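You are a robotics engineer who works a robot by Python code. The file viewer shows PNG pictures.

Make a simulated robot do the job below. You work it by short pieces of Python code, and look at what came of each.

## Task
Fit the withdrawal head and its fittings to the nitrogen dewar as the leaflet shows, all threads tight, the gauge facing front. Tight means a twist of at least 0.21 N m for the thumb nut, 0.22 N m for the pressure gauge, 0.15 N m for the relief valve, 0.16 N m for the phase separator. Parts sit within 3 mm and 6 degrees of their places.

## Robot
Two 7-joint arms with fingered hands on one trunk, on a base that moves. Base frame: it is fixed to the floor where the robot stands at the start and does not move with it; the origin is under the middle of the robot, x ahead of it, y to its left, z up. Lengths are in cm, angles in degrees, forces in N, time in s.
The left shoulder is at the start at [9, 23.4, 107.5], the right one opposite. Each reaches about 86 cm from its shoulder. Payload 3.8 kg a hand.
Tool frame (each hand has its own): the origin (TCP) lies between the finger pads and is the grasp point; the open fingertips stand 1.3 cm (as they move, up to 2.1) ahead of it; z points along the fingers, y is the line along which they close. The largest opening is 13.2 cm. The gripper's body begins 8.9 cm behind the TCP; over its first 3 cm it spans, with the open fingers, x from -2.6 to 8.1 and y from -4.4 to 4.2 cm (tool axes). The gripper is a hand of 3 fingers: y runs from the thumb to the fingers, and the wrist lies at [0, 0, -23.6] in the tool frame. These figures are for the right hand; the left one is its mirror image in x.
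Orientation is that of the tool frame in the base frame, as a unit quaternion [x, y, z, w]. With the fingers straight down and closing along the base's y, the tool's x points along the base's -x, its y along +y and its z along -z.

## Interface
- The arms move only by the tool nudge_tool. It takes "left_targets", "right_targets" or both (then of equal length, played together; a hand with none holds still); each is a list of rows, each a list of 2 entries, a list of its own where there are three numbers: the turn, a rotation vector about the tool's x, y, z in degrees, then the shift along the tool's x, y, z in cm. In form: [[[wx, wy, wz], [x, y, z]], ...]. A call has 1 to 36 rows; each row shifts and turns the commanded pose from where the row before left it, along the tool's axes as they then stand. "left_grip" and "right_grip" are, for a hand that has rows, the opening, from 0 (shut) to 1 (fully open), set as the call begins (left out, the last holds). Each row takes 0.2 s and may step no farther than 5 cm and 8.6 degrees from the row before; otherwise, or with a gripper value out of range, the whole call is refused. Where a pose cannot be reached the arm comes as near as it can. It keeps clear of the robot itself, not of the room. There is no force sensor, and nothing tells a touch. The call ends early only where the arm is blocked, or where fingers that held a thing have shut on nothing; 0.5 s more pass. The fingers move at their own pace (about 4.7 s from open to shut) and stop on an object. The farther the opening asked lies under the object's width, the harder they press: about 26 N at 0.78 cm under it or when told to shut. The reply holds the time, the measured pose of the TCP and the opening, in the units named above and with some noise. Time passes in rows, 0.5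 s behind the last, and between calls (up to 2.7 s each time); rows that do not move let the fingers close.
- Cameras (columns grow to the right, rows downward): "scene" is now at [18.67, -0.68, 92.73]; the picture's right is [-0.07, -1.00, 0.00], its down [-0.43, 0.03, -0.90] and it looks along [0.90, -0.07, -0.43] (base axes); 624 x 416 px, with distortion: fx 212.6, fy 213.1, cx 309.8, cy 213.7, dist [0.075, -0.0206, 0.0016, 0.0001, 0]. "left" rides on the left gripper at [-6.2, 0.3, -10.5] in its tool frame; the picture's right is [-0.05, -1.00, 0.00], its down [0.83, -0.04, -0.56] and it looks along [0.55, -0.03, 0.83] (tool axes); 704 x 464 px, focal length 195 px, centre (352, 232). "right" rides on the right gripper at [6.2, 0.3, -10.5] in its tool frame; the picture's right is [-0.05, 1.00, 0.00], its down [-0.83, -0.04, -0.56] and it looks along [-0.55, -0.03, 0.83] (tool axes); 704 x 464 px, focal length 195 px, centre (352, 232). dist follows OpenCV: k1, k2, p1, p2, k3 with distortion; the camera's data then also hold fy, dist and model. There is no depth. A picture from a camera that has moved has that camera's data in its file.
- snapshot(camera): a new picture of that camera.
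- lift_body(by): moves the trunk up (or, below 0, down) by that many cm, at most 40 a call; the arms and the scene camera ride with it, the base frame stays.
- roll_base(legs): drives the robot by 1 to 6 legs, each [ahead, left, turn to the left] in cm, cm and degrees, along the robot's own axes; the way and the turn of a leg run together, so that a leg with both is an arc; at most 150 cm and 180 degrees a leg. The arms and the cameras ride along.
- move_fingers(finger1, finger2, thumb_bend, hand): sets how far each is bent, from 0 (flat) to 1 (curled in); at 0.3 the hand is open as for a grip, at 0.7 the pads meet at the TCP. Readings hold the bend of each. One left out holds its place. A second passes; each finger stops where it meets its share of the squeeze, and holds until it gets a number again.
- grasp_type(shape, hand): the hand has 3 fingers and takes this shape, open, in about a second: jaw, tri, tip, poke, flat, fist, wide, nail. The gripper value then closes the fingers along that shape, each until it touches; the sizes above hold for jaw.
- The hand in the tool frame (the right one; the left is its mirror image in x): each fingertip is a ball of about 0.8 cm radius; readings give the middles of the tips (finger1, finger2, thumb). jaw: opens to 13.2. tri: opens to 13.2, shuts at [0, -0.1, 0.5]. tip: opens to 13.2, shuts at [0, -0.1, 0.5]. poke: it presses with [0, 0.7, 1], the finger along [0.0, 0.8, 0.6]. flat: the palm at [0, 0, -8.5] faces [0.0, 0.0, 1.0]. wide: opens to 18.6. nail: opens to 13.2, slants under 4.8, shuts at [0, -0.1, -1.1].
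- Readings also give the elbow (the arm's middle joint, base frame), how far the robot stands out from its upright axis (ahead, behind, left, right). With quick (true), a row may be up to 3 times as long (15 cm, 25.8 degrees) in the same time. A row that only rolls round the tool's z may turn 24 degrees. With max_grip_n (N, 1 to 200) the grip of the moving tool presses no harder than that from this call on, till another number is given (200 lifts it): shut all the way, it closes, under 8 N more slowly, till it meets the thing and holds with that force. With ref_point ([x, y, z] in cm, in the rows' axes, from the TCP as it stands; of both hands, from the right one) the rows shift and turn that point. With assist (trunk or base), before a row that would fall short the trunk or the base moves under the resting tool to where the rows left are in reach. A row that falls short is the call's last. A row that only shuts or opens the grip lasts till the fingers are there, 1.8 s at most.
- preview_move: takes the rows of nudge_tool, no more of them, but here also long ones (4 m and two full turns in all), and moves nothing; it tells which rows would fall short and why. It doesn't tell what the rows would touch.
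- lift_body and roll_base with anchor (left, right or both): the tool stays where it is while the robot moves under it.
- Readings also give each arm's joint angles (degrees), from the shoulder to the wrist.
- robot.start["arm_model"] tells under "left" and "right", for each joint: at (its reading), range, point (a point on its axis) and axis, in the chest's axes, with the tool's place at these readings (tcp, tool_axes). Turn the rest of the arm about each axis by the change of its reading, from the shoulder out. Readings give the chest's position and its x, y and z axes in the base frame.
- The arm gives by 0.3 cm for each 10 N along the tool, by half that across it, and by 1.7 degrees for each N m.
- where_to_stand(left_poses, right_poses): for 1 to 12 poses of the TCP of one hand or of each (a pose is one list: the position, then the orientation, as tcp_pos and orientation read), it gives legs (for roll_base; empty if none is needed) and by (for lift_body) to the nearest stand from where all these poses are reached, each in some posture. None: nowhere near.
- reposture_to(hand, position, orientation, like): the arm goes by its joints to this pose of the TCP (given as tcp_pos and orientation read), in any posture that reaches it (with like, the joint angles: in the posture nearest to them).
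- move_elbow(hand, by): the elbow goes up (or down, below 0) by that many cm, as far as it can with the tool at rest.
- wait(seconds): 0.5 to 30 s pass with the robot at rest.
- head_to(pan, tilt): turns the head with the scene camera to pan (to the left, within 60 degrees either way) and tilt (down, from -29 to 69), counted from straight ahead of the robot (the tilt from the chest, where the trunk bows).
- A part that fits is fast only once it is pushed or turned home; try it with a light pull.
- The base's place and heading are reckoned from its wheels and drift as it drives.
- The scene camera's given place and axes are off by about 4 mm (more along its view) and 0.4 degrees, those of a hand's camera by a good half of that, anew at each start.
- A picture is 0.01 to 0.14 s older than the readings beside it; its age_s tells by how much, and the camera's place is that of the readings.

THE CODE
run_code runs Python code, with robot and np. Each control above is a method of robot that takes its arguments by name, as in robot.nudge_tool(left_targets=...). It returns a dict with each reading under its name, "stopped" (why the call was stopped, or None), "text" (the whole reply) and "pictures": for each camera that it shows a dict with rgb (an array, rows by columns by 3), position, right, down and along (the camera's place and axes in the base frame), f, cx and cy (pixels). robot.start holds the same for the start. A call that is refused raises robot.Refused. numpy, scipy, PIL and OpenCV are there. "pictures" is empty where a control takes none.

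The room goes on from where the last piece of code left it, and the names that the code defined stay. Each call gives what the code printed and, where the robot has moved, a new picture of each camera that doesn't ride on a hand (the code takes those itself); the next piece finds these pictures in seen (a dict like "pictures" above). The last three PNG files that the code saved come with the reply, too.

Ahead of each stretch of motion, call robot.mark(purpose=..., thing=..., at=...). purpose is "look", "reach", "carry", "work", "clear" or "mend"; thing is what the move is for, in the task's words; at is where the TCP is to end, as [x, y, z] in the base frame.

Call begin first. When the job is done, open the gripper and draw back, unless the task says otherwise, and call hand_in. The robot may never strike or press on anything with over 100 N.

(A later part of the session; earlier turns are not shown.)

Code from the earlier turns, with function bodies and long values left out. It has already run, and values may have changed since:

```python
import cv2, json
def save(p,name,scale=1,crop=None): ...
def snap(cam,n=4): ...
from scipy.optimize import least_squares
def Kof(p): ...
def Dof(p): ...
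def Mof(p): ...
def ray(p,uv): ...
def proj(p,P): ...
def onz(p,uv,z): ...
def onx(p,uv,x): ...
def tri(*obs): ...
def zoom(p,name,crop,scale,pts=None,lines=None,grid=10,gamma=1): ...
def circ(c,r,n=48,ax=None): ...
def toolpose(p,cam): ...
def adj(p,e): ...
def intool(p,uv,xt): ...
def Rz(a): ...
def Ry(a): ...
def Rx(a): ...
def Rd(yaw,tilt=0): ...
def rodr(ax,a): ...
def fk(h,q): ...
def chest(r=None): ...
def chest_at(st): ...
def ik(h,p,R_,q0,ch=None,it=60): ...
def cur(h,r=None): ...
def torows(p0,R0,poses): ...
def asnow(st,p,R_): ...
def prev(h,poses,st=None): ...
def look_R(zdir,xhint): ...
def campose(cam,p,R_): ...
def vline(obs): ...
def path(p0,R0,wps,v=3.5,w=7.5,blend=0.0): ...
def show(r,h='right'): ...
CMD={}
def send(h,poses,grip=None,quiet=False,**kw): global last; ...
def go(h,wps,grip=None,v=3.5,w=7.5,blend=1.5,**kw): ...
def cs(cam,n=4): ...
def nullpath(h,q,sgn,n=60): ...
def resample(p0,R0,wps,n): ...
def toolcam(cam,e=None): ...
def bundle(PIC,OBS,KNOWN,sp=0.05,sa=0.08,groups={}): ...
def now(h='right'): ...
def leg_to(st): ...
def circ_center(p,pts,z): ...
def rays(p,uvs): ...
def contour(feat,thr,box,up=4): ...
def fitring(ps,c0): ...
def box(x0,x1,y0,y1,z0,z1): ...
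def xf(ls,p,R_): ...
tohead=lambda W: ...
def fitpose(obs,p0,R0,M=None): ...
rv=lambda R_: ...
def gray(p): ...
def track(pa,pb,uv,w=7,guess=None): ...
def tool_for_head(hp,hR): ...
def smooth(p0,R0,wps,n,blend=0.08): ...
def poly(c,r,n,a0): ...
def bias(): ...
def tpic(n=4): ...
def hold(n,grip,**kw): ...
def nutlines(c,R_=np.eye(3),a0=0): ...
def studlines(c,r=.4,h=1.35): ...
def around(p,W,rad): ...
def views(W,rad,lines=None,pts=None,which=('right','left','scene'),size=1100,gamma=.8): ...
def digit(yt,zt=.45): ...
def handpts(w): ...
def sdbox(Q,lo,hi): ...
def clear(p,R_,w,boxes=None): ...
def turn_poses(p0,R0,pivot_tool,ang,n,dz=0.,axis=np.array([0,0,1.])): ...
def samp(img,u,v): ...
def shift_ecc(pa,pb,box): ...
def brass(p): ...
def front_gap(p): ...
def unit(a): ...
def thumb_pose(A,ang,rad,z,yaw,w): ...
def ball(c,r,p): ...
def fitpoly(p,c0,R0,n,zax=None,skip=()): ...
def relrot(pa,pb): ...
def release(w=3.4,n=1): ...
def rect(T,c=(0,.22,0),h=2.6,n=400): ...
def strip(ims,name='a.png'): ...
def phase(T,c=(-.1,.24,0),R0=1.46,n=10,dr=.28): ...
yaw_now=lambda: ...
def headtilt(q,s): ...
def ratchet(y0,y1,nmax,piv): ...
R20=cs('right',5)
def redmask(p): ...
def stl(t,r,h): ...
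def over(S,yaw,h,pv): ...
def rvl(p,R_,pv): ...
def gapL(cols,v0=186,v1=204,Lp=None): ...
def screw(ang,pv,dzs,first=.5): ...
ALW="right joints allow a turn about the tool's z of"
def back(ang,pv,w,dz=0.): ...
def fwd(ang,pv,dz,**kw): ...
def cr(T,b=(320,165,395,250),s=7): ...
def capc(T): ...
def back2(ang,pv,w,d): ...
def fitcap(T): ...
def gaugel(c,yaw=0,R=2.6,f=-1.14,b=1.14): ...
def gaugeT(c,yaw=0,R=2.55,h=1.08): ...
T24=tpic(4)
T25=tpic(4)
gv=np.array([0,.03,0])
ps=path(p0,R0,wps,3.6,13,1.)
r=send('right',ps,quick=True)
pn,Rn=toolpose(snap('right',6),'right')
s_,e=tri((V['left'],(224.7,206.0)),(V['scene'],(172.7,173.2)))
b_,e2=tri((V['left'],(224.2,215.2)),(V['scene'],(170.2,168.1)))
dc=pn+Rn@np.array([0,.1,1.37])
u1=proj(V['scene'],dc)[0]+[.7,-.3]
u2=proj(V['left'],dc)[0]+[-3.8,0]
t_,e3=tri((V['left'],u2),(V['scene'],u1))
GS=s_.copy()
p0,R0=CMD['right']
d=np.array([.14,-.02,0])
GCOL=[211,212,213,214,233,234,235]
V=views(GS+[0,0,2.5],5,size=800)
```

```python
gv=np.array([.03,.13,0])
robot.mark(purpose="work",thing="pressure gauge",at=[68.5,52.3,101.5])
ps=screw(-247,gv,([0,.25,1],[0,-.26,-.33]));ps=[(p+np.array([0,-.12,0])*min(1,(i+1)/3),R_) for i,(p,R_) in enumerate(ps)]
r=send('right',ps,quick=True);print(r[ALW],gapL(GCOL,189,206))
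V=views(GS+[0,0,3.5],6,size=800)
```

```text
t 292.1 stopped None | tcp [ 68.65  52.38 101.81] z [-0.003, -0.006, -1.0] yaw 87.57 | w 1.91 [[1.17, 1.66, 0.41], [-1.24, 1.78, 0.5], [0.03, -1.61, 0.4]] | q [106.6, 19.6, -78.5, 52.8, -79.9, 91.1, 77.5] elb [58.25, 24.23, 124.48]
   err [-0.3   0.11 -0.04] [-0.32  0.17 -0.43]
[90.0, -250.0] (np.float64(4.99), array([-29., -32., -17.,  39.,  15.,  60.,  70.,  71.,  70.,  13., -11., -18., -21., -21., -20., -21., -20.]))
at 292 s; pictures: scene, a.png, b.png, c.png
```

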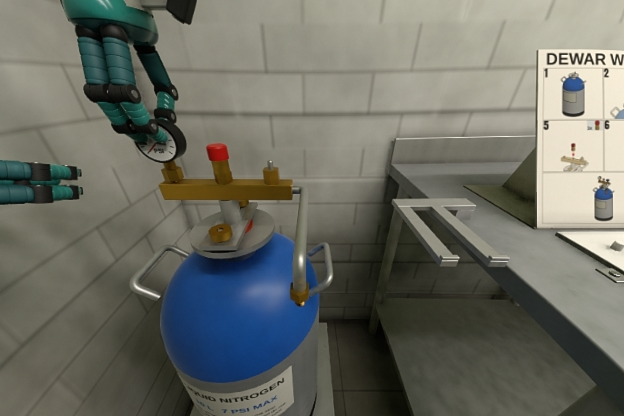

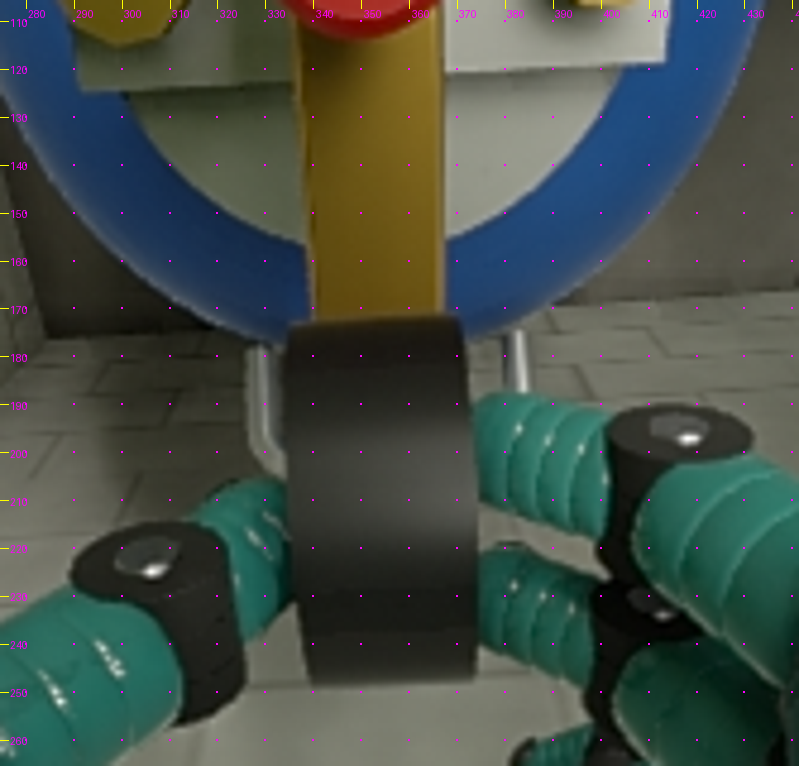

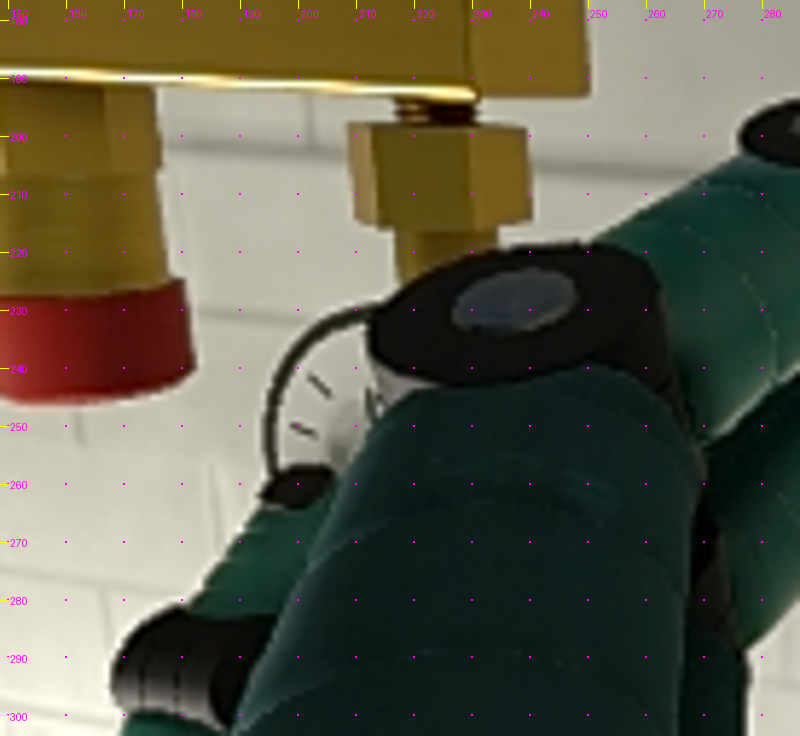

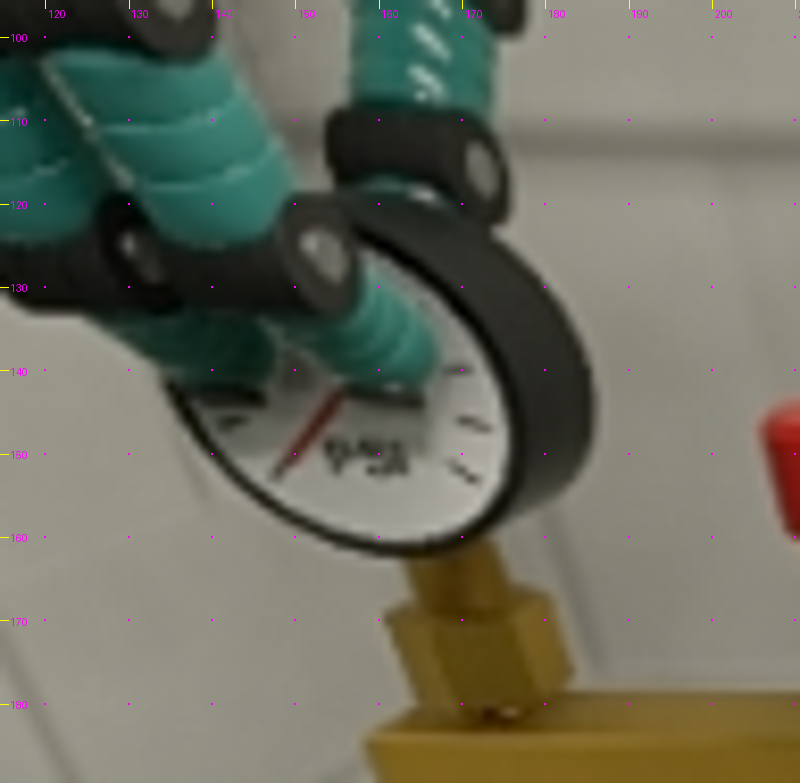

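```python
def crg(T,s=4): return cr(T,(305,160,405,260),s)
r=back2(180,gv,6.4,[0,0,.1]);Ta=tpic(3);print(gapL(GCOL,189,206)[0])
zoom(Ta,'b.png',(290,150,420,280),5,lines=gaugeT([.03,.13,1.37]),gamma=.7)
def fitdial(T,x0=(.03,.13,1.37,0)):
    g=np.log(gray(T).astype('float32')+8);x=np.array(x0,float)
    def outl(x):
        ls=gaugeT(x[:3],x[3],2.57,1.1)[:2];return cv2.convexHull(proj(T,np.vstack(ls)).astype('float32'))
    for rng in (5,2.5):
        H=outl(x)[:,0];H2=np.vstack([H,H[:1]]);sL=np.r_[0,np.cumsum(np.linalg.norm(np.diff(H2,axis=0),axis=1))];t=np.arange(0,sL[-1],3.);f=lambda t:np.c_[np.interp(t%sL[-1],sL,H2[:,0]),np.interp(t%sL[-1],sL,H2[:,1])]
        P=f(t);D=f(t+1)-f(t-1);N=np.c_[D[:,1],-D[:,0]];N/=np.linalg.norm(N,axis=1)[:,None];N*=np.sign(((P-P.mean(0))*N).sum(1))[:,None]
        o=np.arange(-rng,rng+.01,.1);uv=(P[:,None]+N[:,None]*o[None,:,None]).astype('float32');I=cv2.remap(cv2.GaussianBlur(g,(0,0),.6),uv[...,0],uv[...,1],cv2.INTER_CUBIC);G=np.gradient(I,axis=1);k=G.argmax(1);ok=G.max(1)>.012;Q=(P+N*o[k][:,None])[ok]
        def res(x):
            Hh=outl(x);return [cv2.pointPolygonTest(Hh,(float(a),float(b)),True) for a,b in Q]
        s=least_squares(res,x,loss='cauchy',f_scale=.4,diff_step=None,jac=lambda x:np.array([(np.array(res(x+e))-np.array(res(x-e)))/(2*e.sum()) for e in np.diag([.01,.01,.02,.2])]).T);x=s.x
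    return x.round(2),round(float(np.median(np.abs(s.fun))),2)
print(fitdial(T24),fitdial(T25),fitdial(Ta))
```

```text
t 295.5 stopped None | tcp [ 68.67  52.32 101.63] z [0.006, -0.003, -1.0] yaw -92.11 | w 6.35 [[1.17, 4.02, 0.48], [-1.25, 4.03, 0.52], [-0.04, -4.07, 0.43]] | q [104.3, 19.4, -73.7, 54.0, -84.8, 93.3, -101.7] elb [58.59, 24.18, 123.33]
   err [-0.02  0.1  -0.32] [-0.17 -0.32 -0.11]
4.98
(array([ 0.02, -0.  ,  1.57,  0.37]), 0.2) (array([-0.05,  0.17,  1.5 , -0.35]), 0.27) (array([-0.07,  0.01,  1.42,  0.16]), 0.22)
at 296 s; pictures: scene, b.png
```

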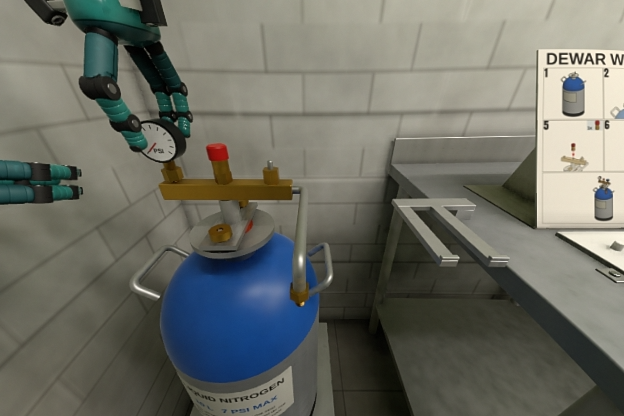

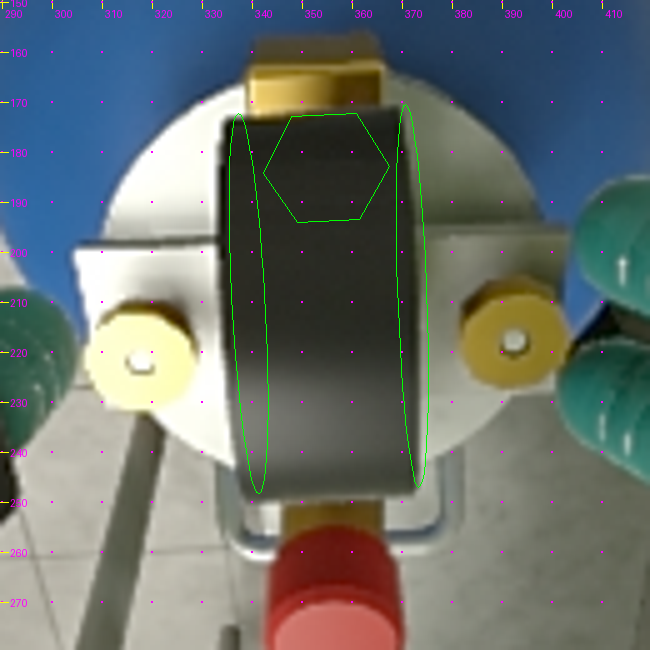

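```python
gv=np.array([.02,.05,0]);half=0
def gfwd(ang=-180,**kw):
    return send('right',[CMD['right']]+screw(ang,gv,([0,1],[0,-.05*abs(ang)/180])),grip=0,quick=True,**kw)
def grun(n,first_back=True):
    global half
    ims=[]
    for k in range(n):
        if k or first_back:
            r=back2(180,gv,6.2,[0,0,.02]);f=fitdial(tpic(3))[0];print('  open',f)
            if r['stopped'] or abs(f[3])>3 or abs(f[1])>.25: break
        r=gfwd();half+=1;T=tpic(3);f=fitdial(T)[0];g=gapL(GCOL,189,206)[0];print('half',half,f,'gap',g);ims.append(crg(T,3))
        if r['stopped'] or abs(f[3])>2 or g<1.8: break
    if ims: strip(ims)
grun(4,False)
strip([cr(snap('left',3),(190,180,260,240),10)],'b.png')
```

```text
t 299.8 stopped None | tcp [ 68.72  52.3  101.6 ] z [-0.003, -0.003, -1.0] yaw 87.57 | w 1.74 [[1.2, 1.69, 0.49], [-1.21, 1.65, 0.46], [0.03, -1.67, 0.42]] | q [106.6, 19.8, -79.0, 53.5, -79.7, 90.6, 77.9] elb [58.23, 24.19, 124.6]
   err [-0.07  0.04 -0.3 ] [-0.16  0.16 -0.43]
half 1 [-0.07 -0.    1.35 -1.84] gap 3.99
t 303.4 stopped None | tcp [ 68.59  52.17 101.63] z [0.004, 0.001, -1.0] yaw -92.27 | w 6.13 [[1.13, 3.89, 0.57], [-1.16, 3.91, 0.58], [-0.08, -3.98, 0.42]] | q [104.3, 19.8, -73.8, 54.6, -84.7, 93.0, -101.3] elb [59.19, 23.71, 123.46]
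   err [-0.1  -0.05 -0.29] [ 0.08 -0.24 -0.27]
  open [-0.05  0.04  1.5  -1.19]
t 307.7 stopped None | tcp [ 68.72  52.42 101.67] z [0.001, -0.001, -1.0] yaw 87.65 | w 1.61 [[1.21, 1.62, 0.42], [-1.16, 1.65, 0.61], [0.07, -1.75, 0.44]] | q [106.7, 19.8, -79.2, 53.6, -79.6, 90.4, 77.9] elb [58.37, 24.25, 124.49]
   err [-0.07  0.16 -0.2 ] [-0.08 -0.08 -0.35]
half 2 [-0.03  0.01  1.37 -1.46] gap 3.1
t 311.3 stopped None | tcp [ 68.52  52.23 101.79] z [0.001, 0.001, -1.0] yaw -92.27 | w 6.18 [[1.22, 3.86, 0.51], [-1.22, 3.88, 0.53], [0.02, -3.95, 0.41]] | q [104.3, 19.7, -73.9, 54.6, -84.5, 93.0, -101.3] elb [58.72, 24.13, 123.37]
   err [-0.17  0.01 -0.1 ] [ 0.08 -0.08 -0.27]
  open [-0.03  0.11  1.54 -1.03]
t 315.5 stopped None | tcp [ 68.73  52.45 101.54] z [0.0, 0.003, -1.0] yaw 87.57 | w 1.81 [[1.18, 1.62, 0.56], [-1.19, 1.83, 0.48], [-0.01, -1.67, 0.38]] | q [106.7, 20.1, -79.3, 54.1, -79.4, 90.0, 78.0] elb [58.4, 23.94, 124.3]
   err [-0.06  0.19 -0.3 ] [ 0.16 -0.   -0.43]
half 3 [-0.02  0.03  1.42 -2.66] gap 2.16
at 316 s; pictures: scene, a.png, b.png
```

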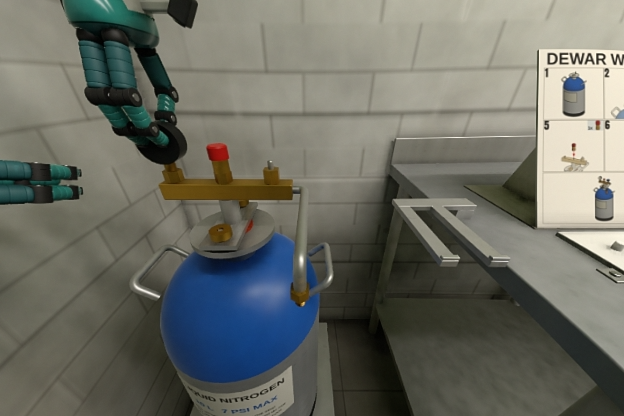

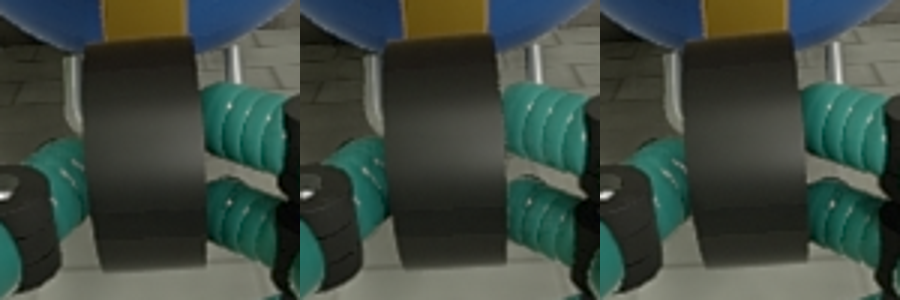

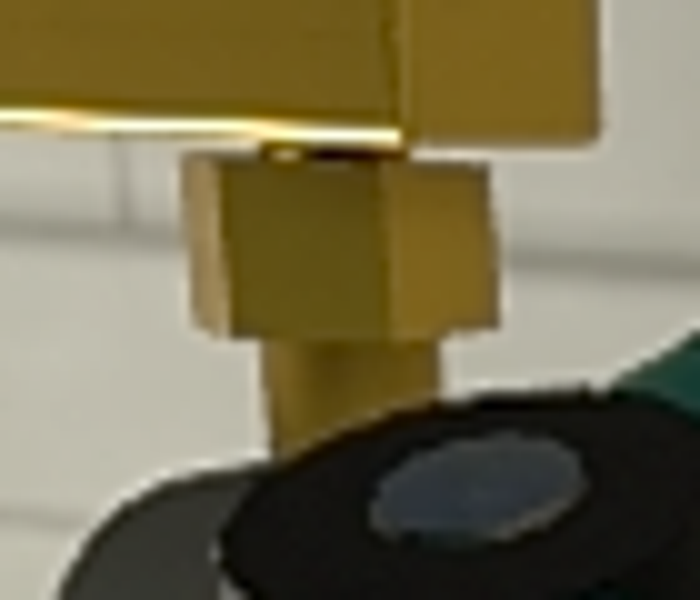

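```python
r=back2(180,gv,6.2,[0,0,.02]);f=fitdial(tpic(3))[0];print('  open',f)
r=gfwd(-120,max_grip_n=22);T=tpic(3);print(fitdial(T),gapL(GCOL,189,206)[0])
strip([crg(T,6),cr(snap('left',3),(190,180,260,240),10)],'b.png')
```

```text
t 319.0 stopped None | tcp [ 68.7   52.18 101.61] z [0.006, -0.003, -1.0] yaw -91.94 | w 6.12 [[1.23, 3.7, 0.54], [-1.23, 3.89, 0.55], [-0.06, -3.96, 0.4]] | q [104.3, 19.8, -74.1, 54.7, -84.6, 93.0, -101.5] elb [58.82, 23.81, 123.48]
   err [ 0.01 -0.04 -0.25] [-0.17 -0.32  0.06]
  open [ 0.06  0.04  1.59 -1.89]
t 322.7 stopped None | tcp [ 68.54  52.47 101.63] z [-0.001, -0.004, -1.0] yaw -212.16 | w 1.61 [[1.21, 1.74, 0.55], [-1.23, 1.78, 0.45], [0.01, -1.61, 0.44]] | q [105.8, 19.4, -77.3, 53.5, -81.3, 91.4, 18.0] elb [58.32, 24.28, 124.23]
   err [-0.21  0.18 -0.2 ] [-0.22  0.06 -0.16]
(array([ 0.06,  0.08,  1.51, -2.94]), 0.29) 1.11
at 323 s; pictures: scene, b.png
```

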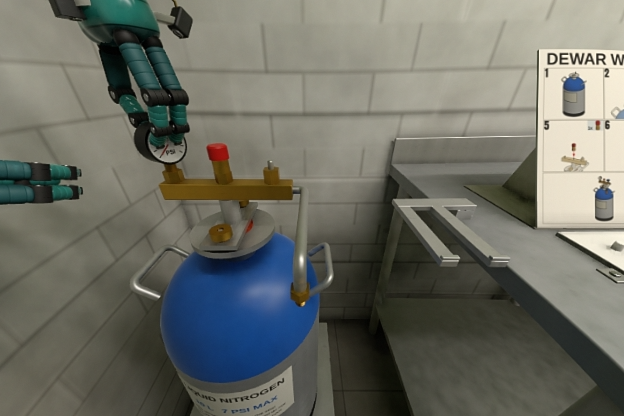

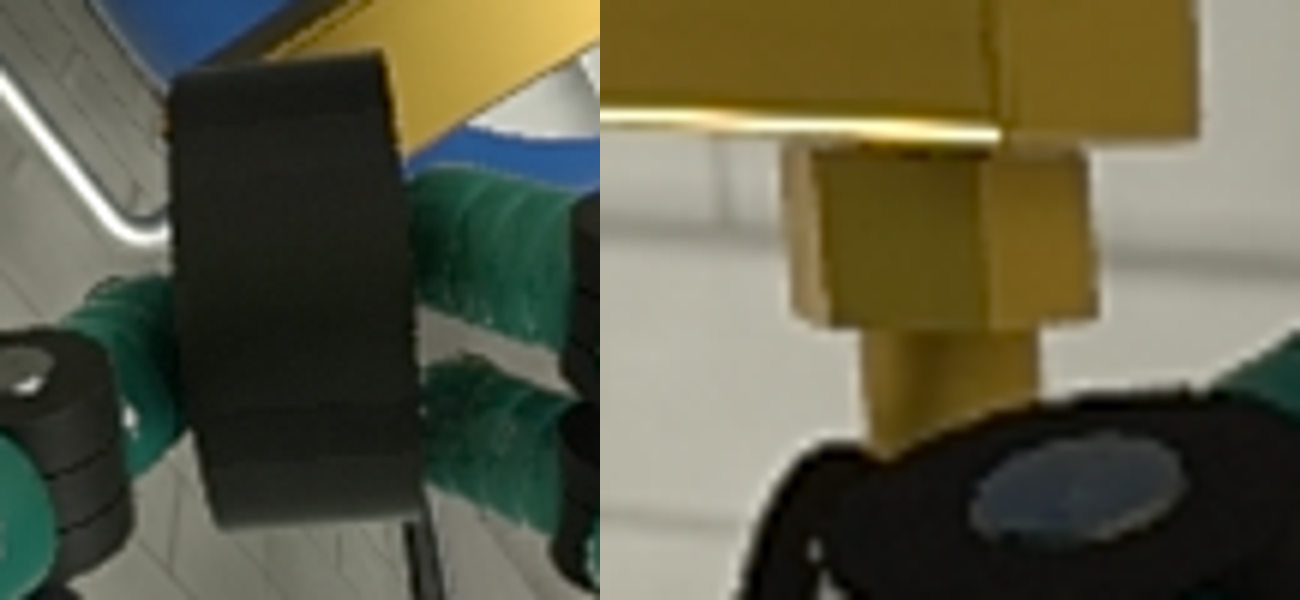

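```python
def gstep(a,**kw):
    r=send('right',turn_poses(*CMD['right'],gv,-a,int(np.ceil(a/8.3)),dz=-a*.0004),grip=0,**kw);T=tpic(4);f=fitdial(T);pn,Rn=toolpose(snap('right',6),'right');hy=(np.degrees(np.arctan2(Rn[1,1],Rn[0,1]))-90)%360
    print('cmd',yaw_now(),'hand',hy,f,'gauge yaw',hy-90-f[0][3]);return T,f[0]
T1,f=gstep(33);ims=[crg(T1,5)]
if f[3]>-6: T2,f=gstep(24);ims.append(crg(T2,5))
strip(ims);strip([cr(snap('left',3),(190,180,260,240),10)],'b.png')
```

```text
t 324.1 stopped None | tcp [ 68.69  52.48 101.46] z [0.0, -0.0, -1.0] yaw -245.35 | w 1.61 [[1.21, 1.74, 0.55], [-1.23, 1.78, 0.45], [0.01, -1.61, 0.44]] | q [106.3, 19.7, -78.4, 53.6, -80.2, 90.6, 51.0] elb [58.16, 24.16, 124.1]
   err [-0.09  0.2  -0.35] [ 0.    0.   -0.35]
cmd 115.00000000000003 hand 114.62943479796337 (array([ 0.06,  0.08,  1.46, -2.97]), 0.26) gauge yaw 27.59943479796337
t 325.0 stopped None | tcp [ 68.77  52.56 101.38] z [0.001, -0.001, -1.0] yaw -269.51 | w 1.61 [[1.21, 1.74, 0.55], [-1.23, 1.78, 0.45], [0.01, -1.61, 0.44]] | q [106.7, 19.8, -79.4, 53.6, -79.5, 90.2, 75.1] elb [58.59, 24.12, 124.59]
   err [-0.02  0.3  -0.42] [-0.08 -0.08 -0.51]
cmd 91.0 hand 90.47337841122658 (array([ 0.06,  0.08,  1.47, -2.89]), 0.34) gauge yaw 3.3633784112265768
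at 325 s; pictures: scene, a.png, b.png
```

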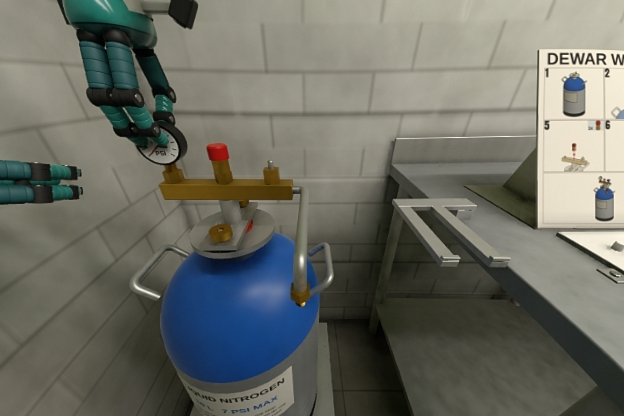

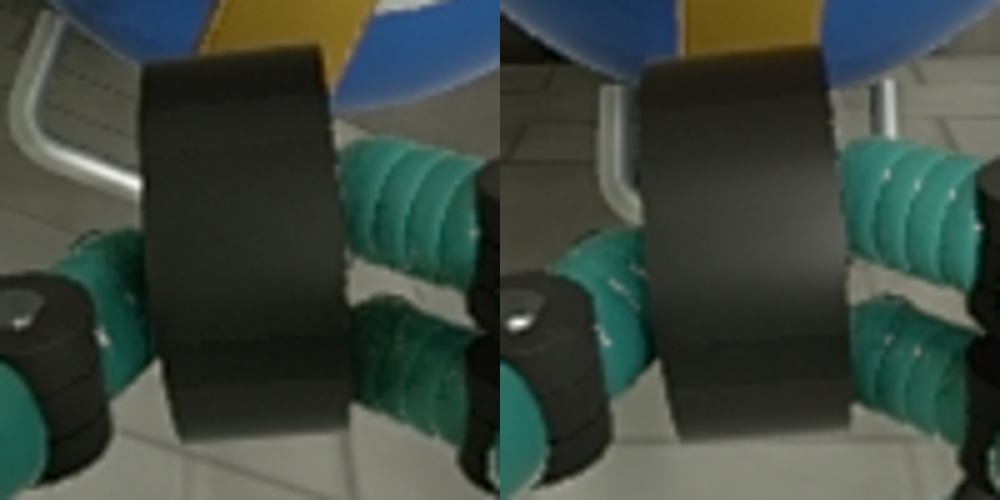

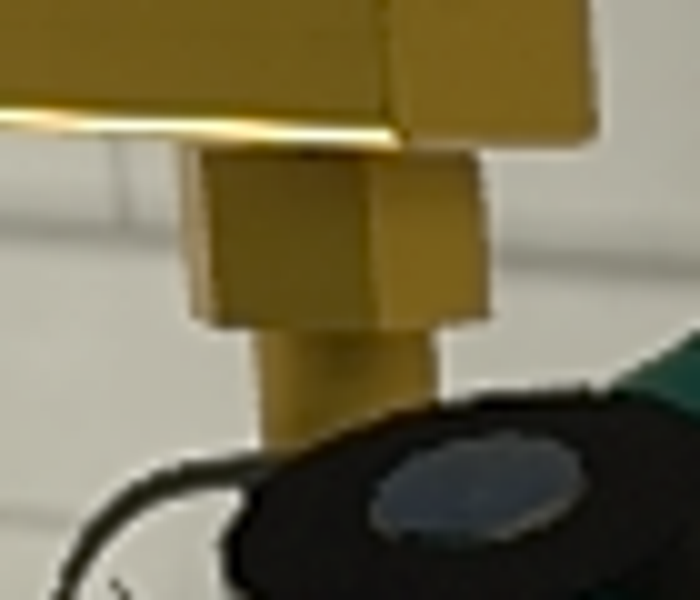

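```python
T3,f=gstep(8);strip([crg(T2,5),crg(T3,5)]);strip([cr(snap('left',3),(190,180,260,240),10)],'b.png')
```

```text
t 325.6 stopped None | tcp [ 68.79  52.54 101.38] z [0.006, 0.005, -1.0] yaw 82.78 | w 1.61 [[1.21, 1.74, 0.55], [-1.23, 1.78, 0.45], [0.01, -1.61, 0.44]] | q [106.8, 20.2, -79.7, 54.3, -79.4, 89.6, 83.0] elb [58.39, 24.24, 124.61]
   err [-0.    0.29 -0.42] [ 0.3  -0.34 -0.22]
cmd 83.00000000000003 hand 82.8104515520821 (array([ 0.04,  0.08,  1.49, -2.72]), 0.25) gauge yaw -4.4695484479179
at 326 s; pictures: scene, a.png, b.png
```

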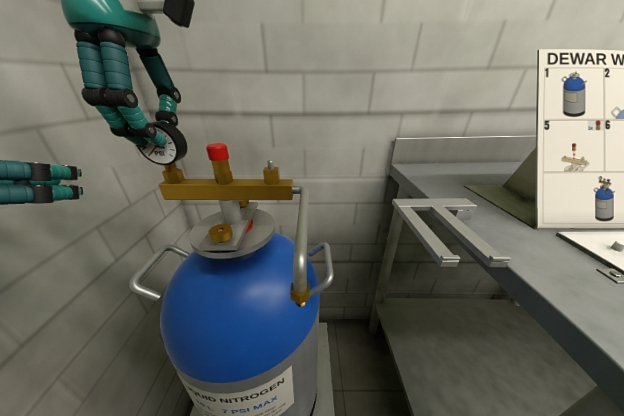

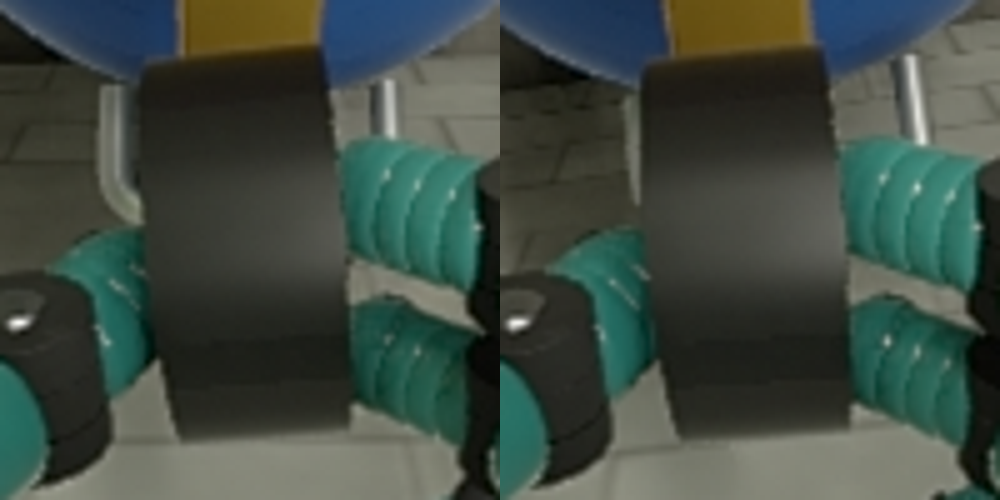

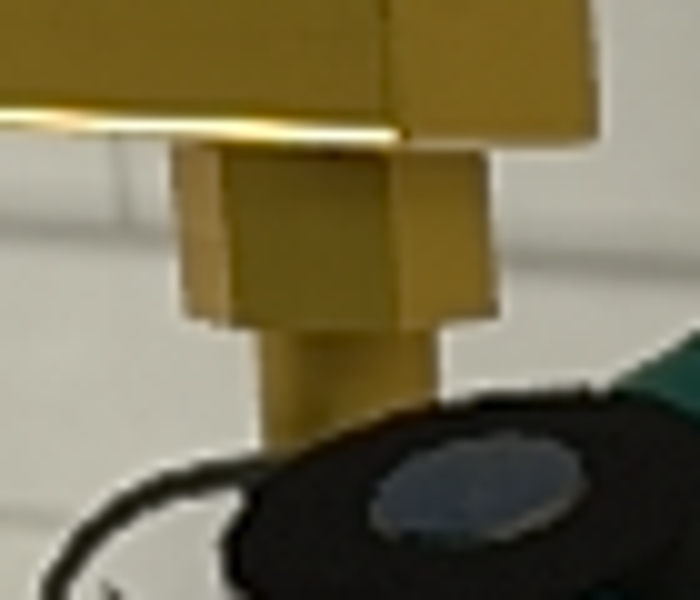

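```python
Lp=snap('left',16);Sp=cs('scene',16)
zoom(Lp,'a.png',(135,182,255,222),12,gamma=.8,grid=5);zoom(Sp,'b.png',(150,155,240,195),16,gamma=.8,grid=5)
a=np.asarray(Lp['rgb'],float)
for u in (212,216,222,226,233,236,244): print(u,a[190:198,u,0].round(),a[190:198,u,2].round())
for u in (146,152,160,170): print(u,a[186:194,u,0].round(),a[186:194,u,2].round())
```

```text
212 [ 81. 100. 255. 213.  75.  60.  65.  66.] [  6.  19. 188. 114.   0.   0.   1.   0.]
216 [ 85.  96. 250. 255.  86.  54.  64.  65.] [  4.   1. 137. 158.   2.   0.   7.   8.]
222 [ 88.  77. 133. 255.  99.  37.  53.  58.] [ 12.   1.  60. 223.  44.   0.   5.   7.]
226 [ 87.  76. 109. 255. 130.  43.  49.  54.] [ 13.   4.  37. 213.  60.   0.   0.   6.]
233 [ 98.  98.  96. 105. 136.  76.  73.  79.] [14. 14. 13. 27. 68. 14.  8. 10.]
236 [ 99.  99.  97. 106. 140.  75.  71.  77.] [14. 14. 13. 28. 72. 15. 10. 12.]
244 [ 98.  97.  95.  99. 118. 183. 168. 165.] [ 14.  14.  13.  26.  65. 151. 147. 146.]
146 [ 95.  85. 105. 255. 126.  90. 103. 115.] [ 17.  11.  35. 213.  53.  14.  24.  34.]
152 [ 96.  89. 103. 255. 218.  73.  56.  65.] [ 16.   8.  13. 167. 119.   0.   0.   6.]
160 [ 97.  95.  84. 137. 255.  90.  37.  55.] [ 15.  14.   4.  61. 219.  37.   0.   5.]
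170 [ 96.  95.  85. 102. 255. 179.  76.  81.] [ 16.  16.   9.  23. 196.  88.   0.   6.]
at 326 s; pictures: a.png, b.png
```

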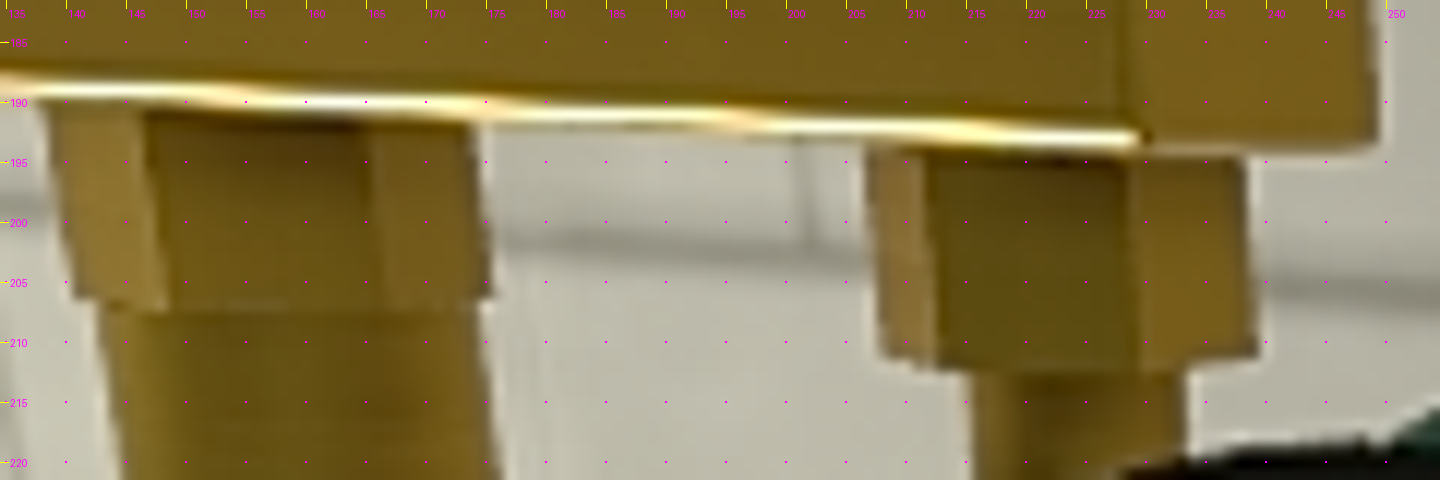

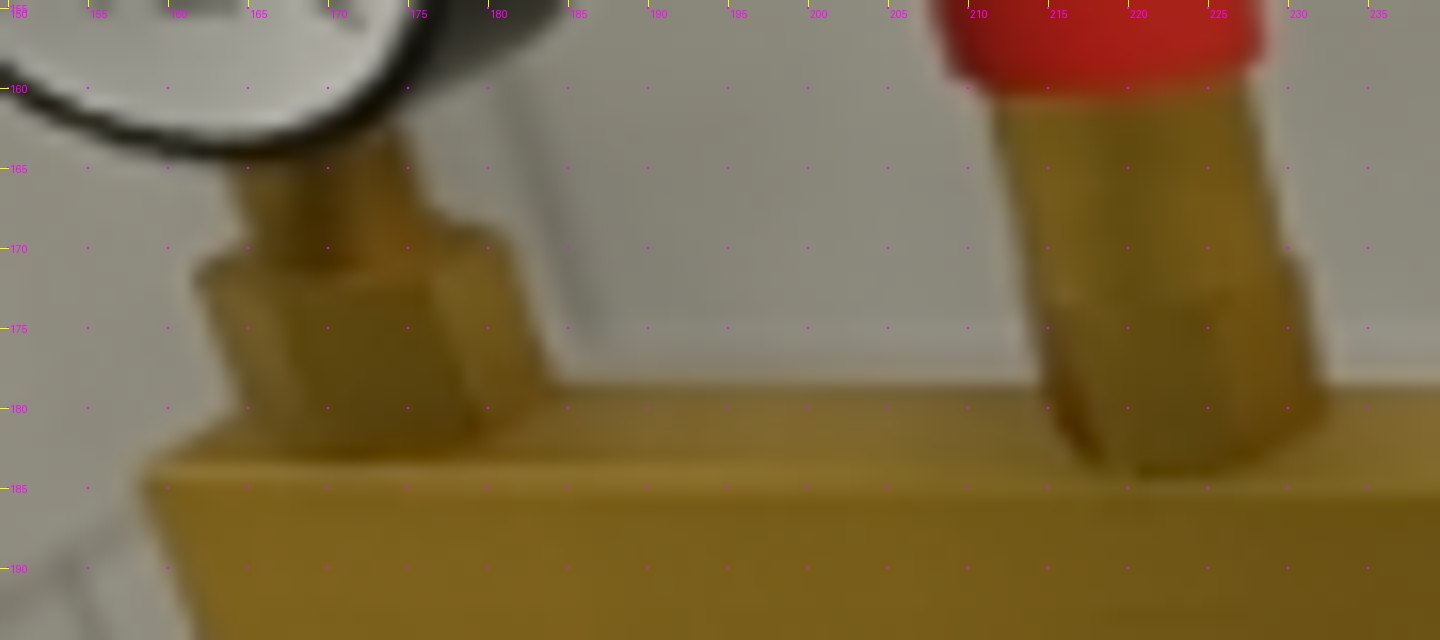

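```python
ims=[]
for a in (6,16,32):
    T,f=gstep(a);ims.append(crg(T,4))
    if f[3]<-3.8: break
strip(ims);Lp=snap('left',10);zoom(Lp,'b.png',(135,182,255,222),12,gamma=.8,grid=5)
```

```text
t 326.1 stopped None | tcp [ 68.81  52.52 101.37] z [-0.002, -0.001, -1.0] yaw 76.51 | w 1.61 [[1.21, 1.74, 0.55], [-1.23, 1.78, 0.45], [0.01, -1.61, 0.44]] | q [106.9, 19.9, -80.0, 53.6, -78.9, 89.8, 88.9] elb [58.49, 24.21, 124.57]
   err [ 0.02  0.27 -0.43] [-0.07  0.09 -0.49]
cmd 77.00000000000006 hand 76.61363561418258 (array([ 0.02,  0.09,  1.5 , -2.71]), 0.29) gauge yaw -10.676364385817415
t 326.8 stopped None | tcp [ 68.82  52.47 101.4 ] z [0.007, -0.0, -1.0] yaw 60.51 | w 1.61 [[1.21, 1.74, 0.55], [-1.23, 1.78, 0.45], [0.01, -1.61, 0.44]] | q [106.0, 19.7, -78.7, 53.6, -80.5, 90.4, 104.9] elb [58.2, 24.09, 124.24]
   err [ 0.03  0.24 -0.39] [-0.02 -0.41 -0.49]
cmd 61.00000000000006 hand 60.552335628781975 (array([ 0.02,  0.09,  1.49, -2.55]), 0.23) gauge yaw -26.897664371218024
t 328.0 stopped None | tcp [ 68.8   52.19 101.49] z [0.007, -0.002, -1.0] yaw 28.71 | w 1.62 [[1.21, 1.74, 0.55], [-1.23, 1.78, 0.45], [0.01, -1.61, 0.44]] | q [106.6, 20.0, -80.0, 53.8, -79.3, 89.7, 136.7] elb [58.24, 24.14, 124.57]
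   err [ 0.02 -0.02 -0.29] [-0.14 -0.39 -0.29]
cmd 29.00000000000003 hand 28.77126299632259 (array([ 0.06,  0.1 ,  1.47, -2.46]), 0.22) gauge yaw -58.76873700367741
at 328 s; pictures: scene, a.png, b.png
```

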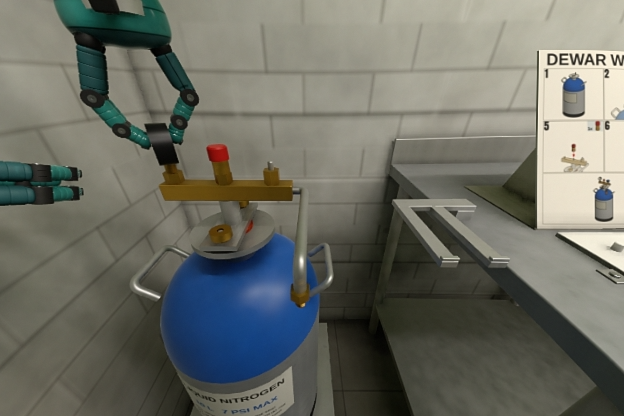

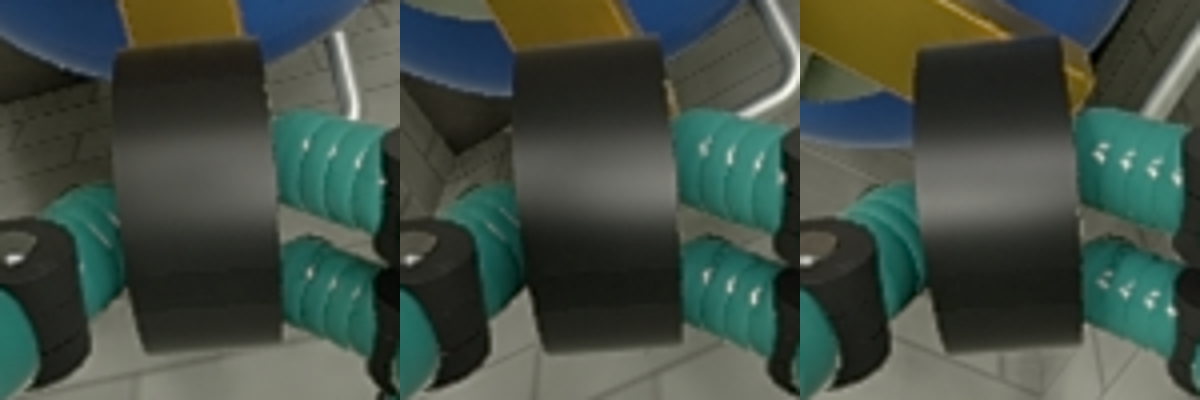

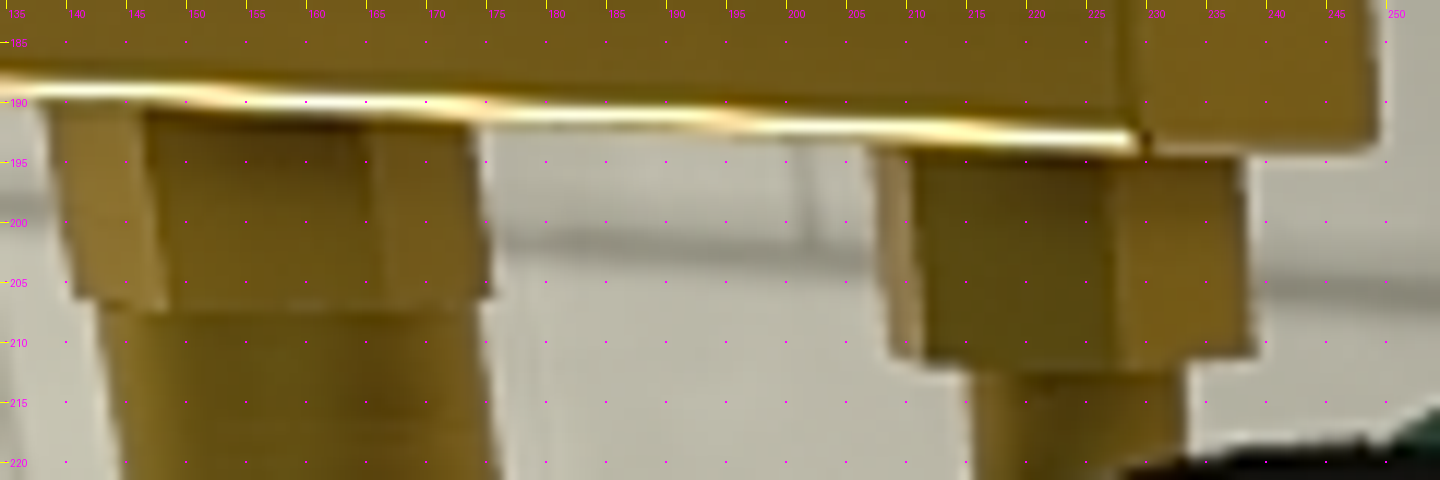

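```python
def sliver(n=10):
    a=np.asarray(snap('left',n)['rgb'],float);return (a[191:198,232:236,2].mean(1)-12).sum().round(),(a[207:216,235:238,2].mean(1)-12).sum().round(),(a[190:199,242:247,2].mean(1)-12).sum().round()
print(sliver())
T,f=gstep(28);ims=[crg(T,4)];print(sliver())
if f[3]>-3.8:
    pa=cs('right',6)
    r=back2(182,gv,6.2,[0,0,.02]);f=fitdial(tpic(3))[0];print('  open',f,sliver())
    r=gfwd(-45);T=tpic(3);print(fitdial(T),sliver());ims.append(crg(T,4))
strip(ims);Lp=snap('left',10);zoom(Lp,'b.png',(135,182,255,222),12,gamma=.8,grid=5)
```

```text
(np.float64(46.0), np.float64(546.0), np.float64(581.0))
t 329.2 stopped None | tcp [ 68.78  52.1  101.5 ] z [0.004, 0.002, -1.0] yaw 0.57 | w 1.61 [[1.21, 1.74, 0.55], [-1.23, 1.78, 0.45], [-0.05, -1.51, 0.4]] | q [107.0, 20.4, -81.2, 54.4, -78.1, 88.9, 164.9] elb [58.4, 23.96, 125.2]
   err [ 0.02 -0.09 -0.27] [ 0.12 -0.23 -0.43]
cmd 1.0000000000000426 hand 0.7081819266598472 (array([ 0.08,  0.14,  1.45, -2.73]), 0.29) gauge yaw -86.56181807334015
(np.float64(71.0), np.float64(640.0), np.float64(579.0))
t 332.8 stopped None | tcp [ 68.51  52.12 101.57] z [0.002, 0.0, -1.0] yaw -176.91 | w 6.19 [[1.19, 3.99, 0.54], [-1.26, 3.88, 0.54], [-0.01, -3.96, 0.39]] | q [104.5, 19.7, -75.1, 54.2, -83.5, 92.5, -17.0] elb [58.35, 23.96, 123.69]
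   err [-0.21 -0.17 -0.22] [ 0.   -0.11  0.09]
  open [-0.01 -0.17  1.64 -0.58] (np.float64(31.0), np.float64(669.0), np.float64(639.0))
t 335.9 stopped None | tcp [ 68.63  52.25 101.52] z [-0.002, 0.001, -1.0] yaw -221.22 | w 1.82 [[1.2, 1.33, 0.38], [-1.16, 1.93, 0.52], [0.0, -1.76, 0.46]] | q [105.0, 19.7, -76.3, 54.0, -82.2, 91.6, 27.1] elb [58.68, 24.0, 123.75]
   err [-0.13 -0.04 -0.26] [0.04 0.11 0.78]
(array([ 0.2 ,  0.11,  1.26, -7.29]), 1.22) (np.float64(26.0), np.float64(648.0), np.float64(667.0))
at 336 s; pictures: scene, a.png, b.png
```

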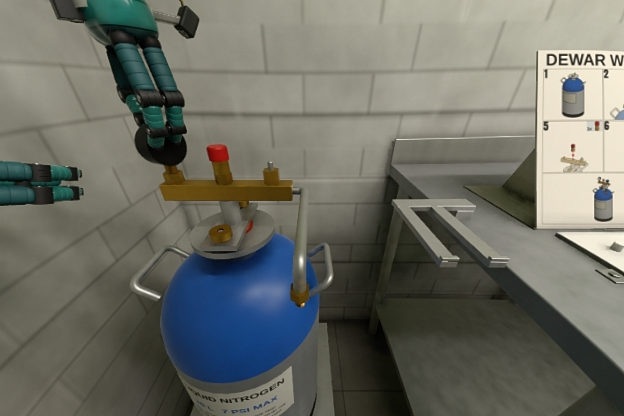

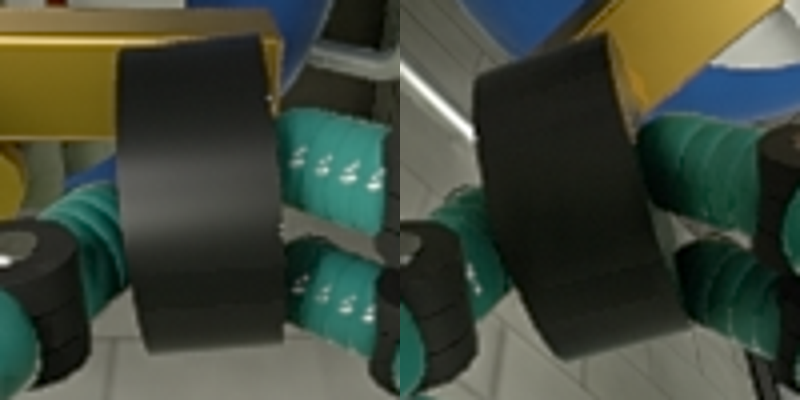

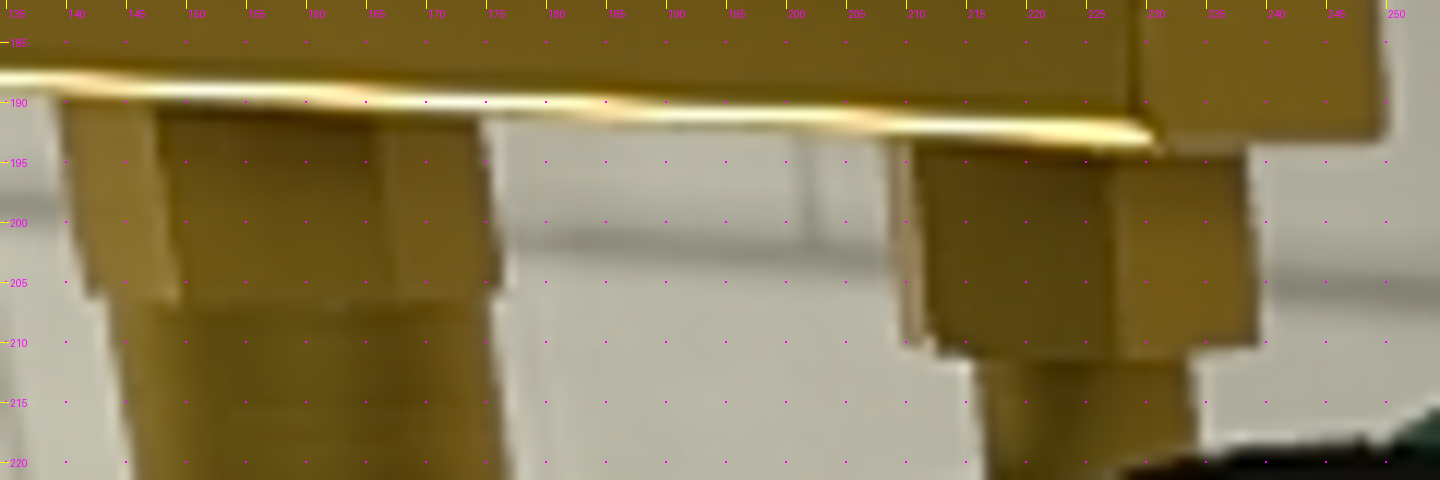

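```python
T=tpic(8);f=fitdial(T,(.1,.1,1.4,-13));f=fitdial(T,f[0]);print(f)
pn,Rn=toolpose(snap('right',8),'right');hy=(np.degrees(np.arctan2(Rn[1,1],Rn[0,1]))-90)%360;print(hy,'gauge yaw',hy-270-f[0][3],' start',334.71-90+.35-360)
zoom(T,'a.png',(290,150,420,280),7,lines=gaugeT(f[0][:3],f[0][3],2.57,1.1),gamma=.7)
pa=cs('right',8)
zoom(R20,'b.png',(0,0,320,300),4,gamma=1,grid=0)
```

```text
(array([ -0.04,  -0.09,   1.62, -15.53]), 0.47)
138.75346665373922 gauge yaw -115.71653334626077  start -114.94000000000003
at 336 s; pictures: a.png, b.png
```

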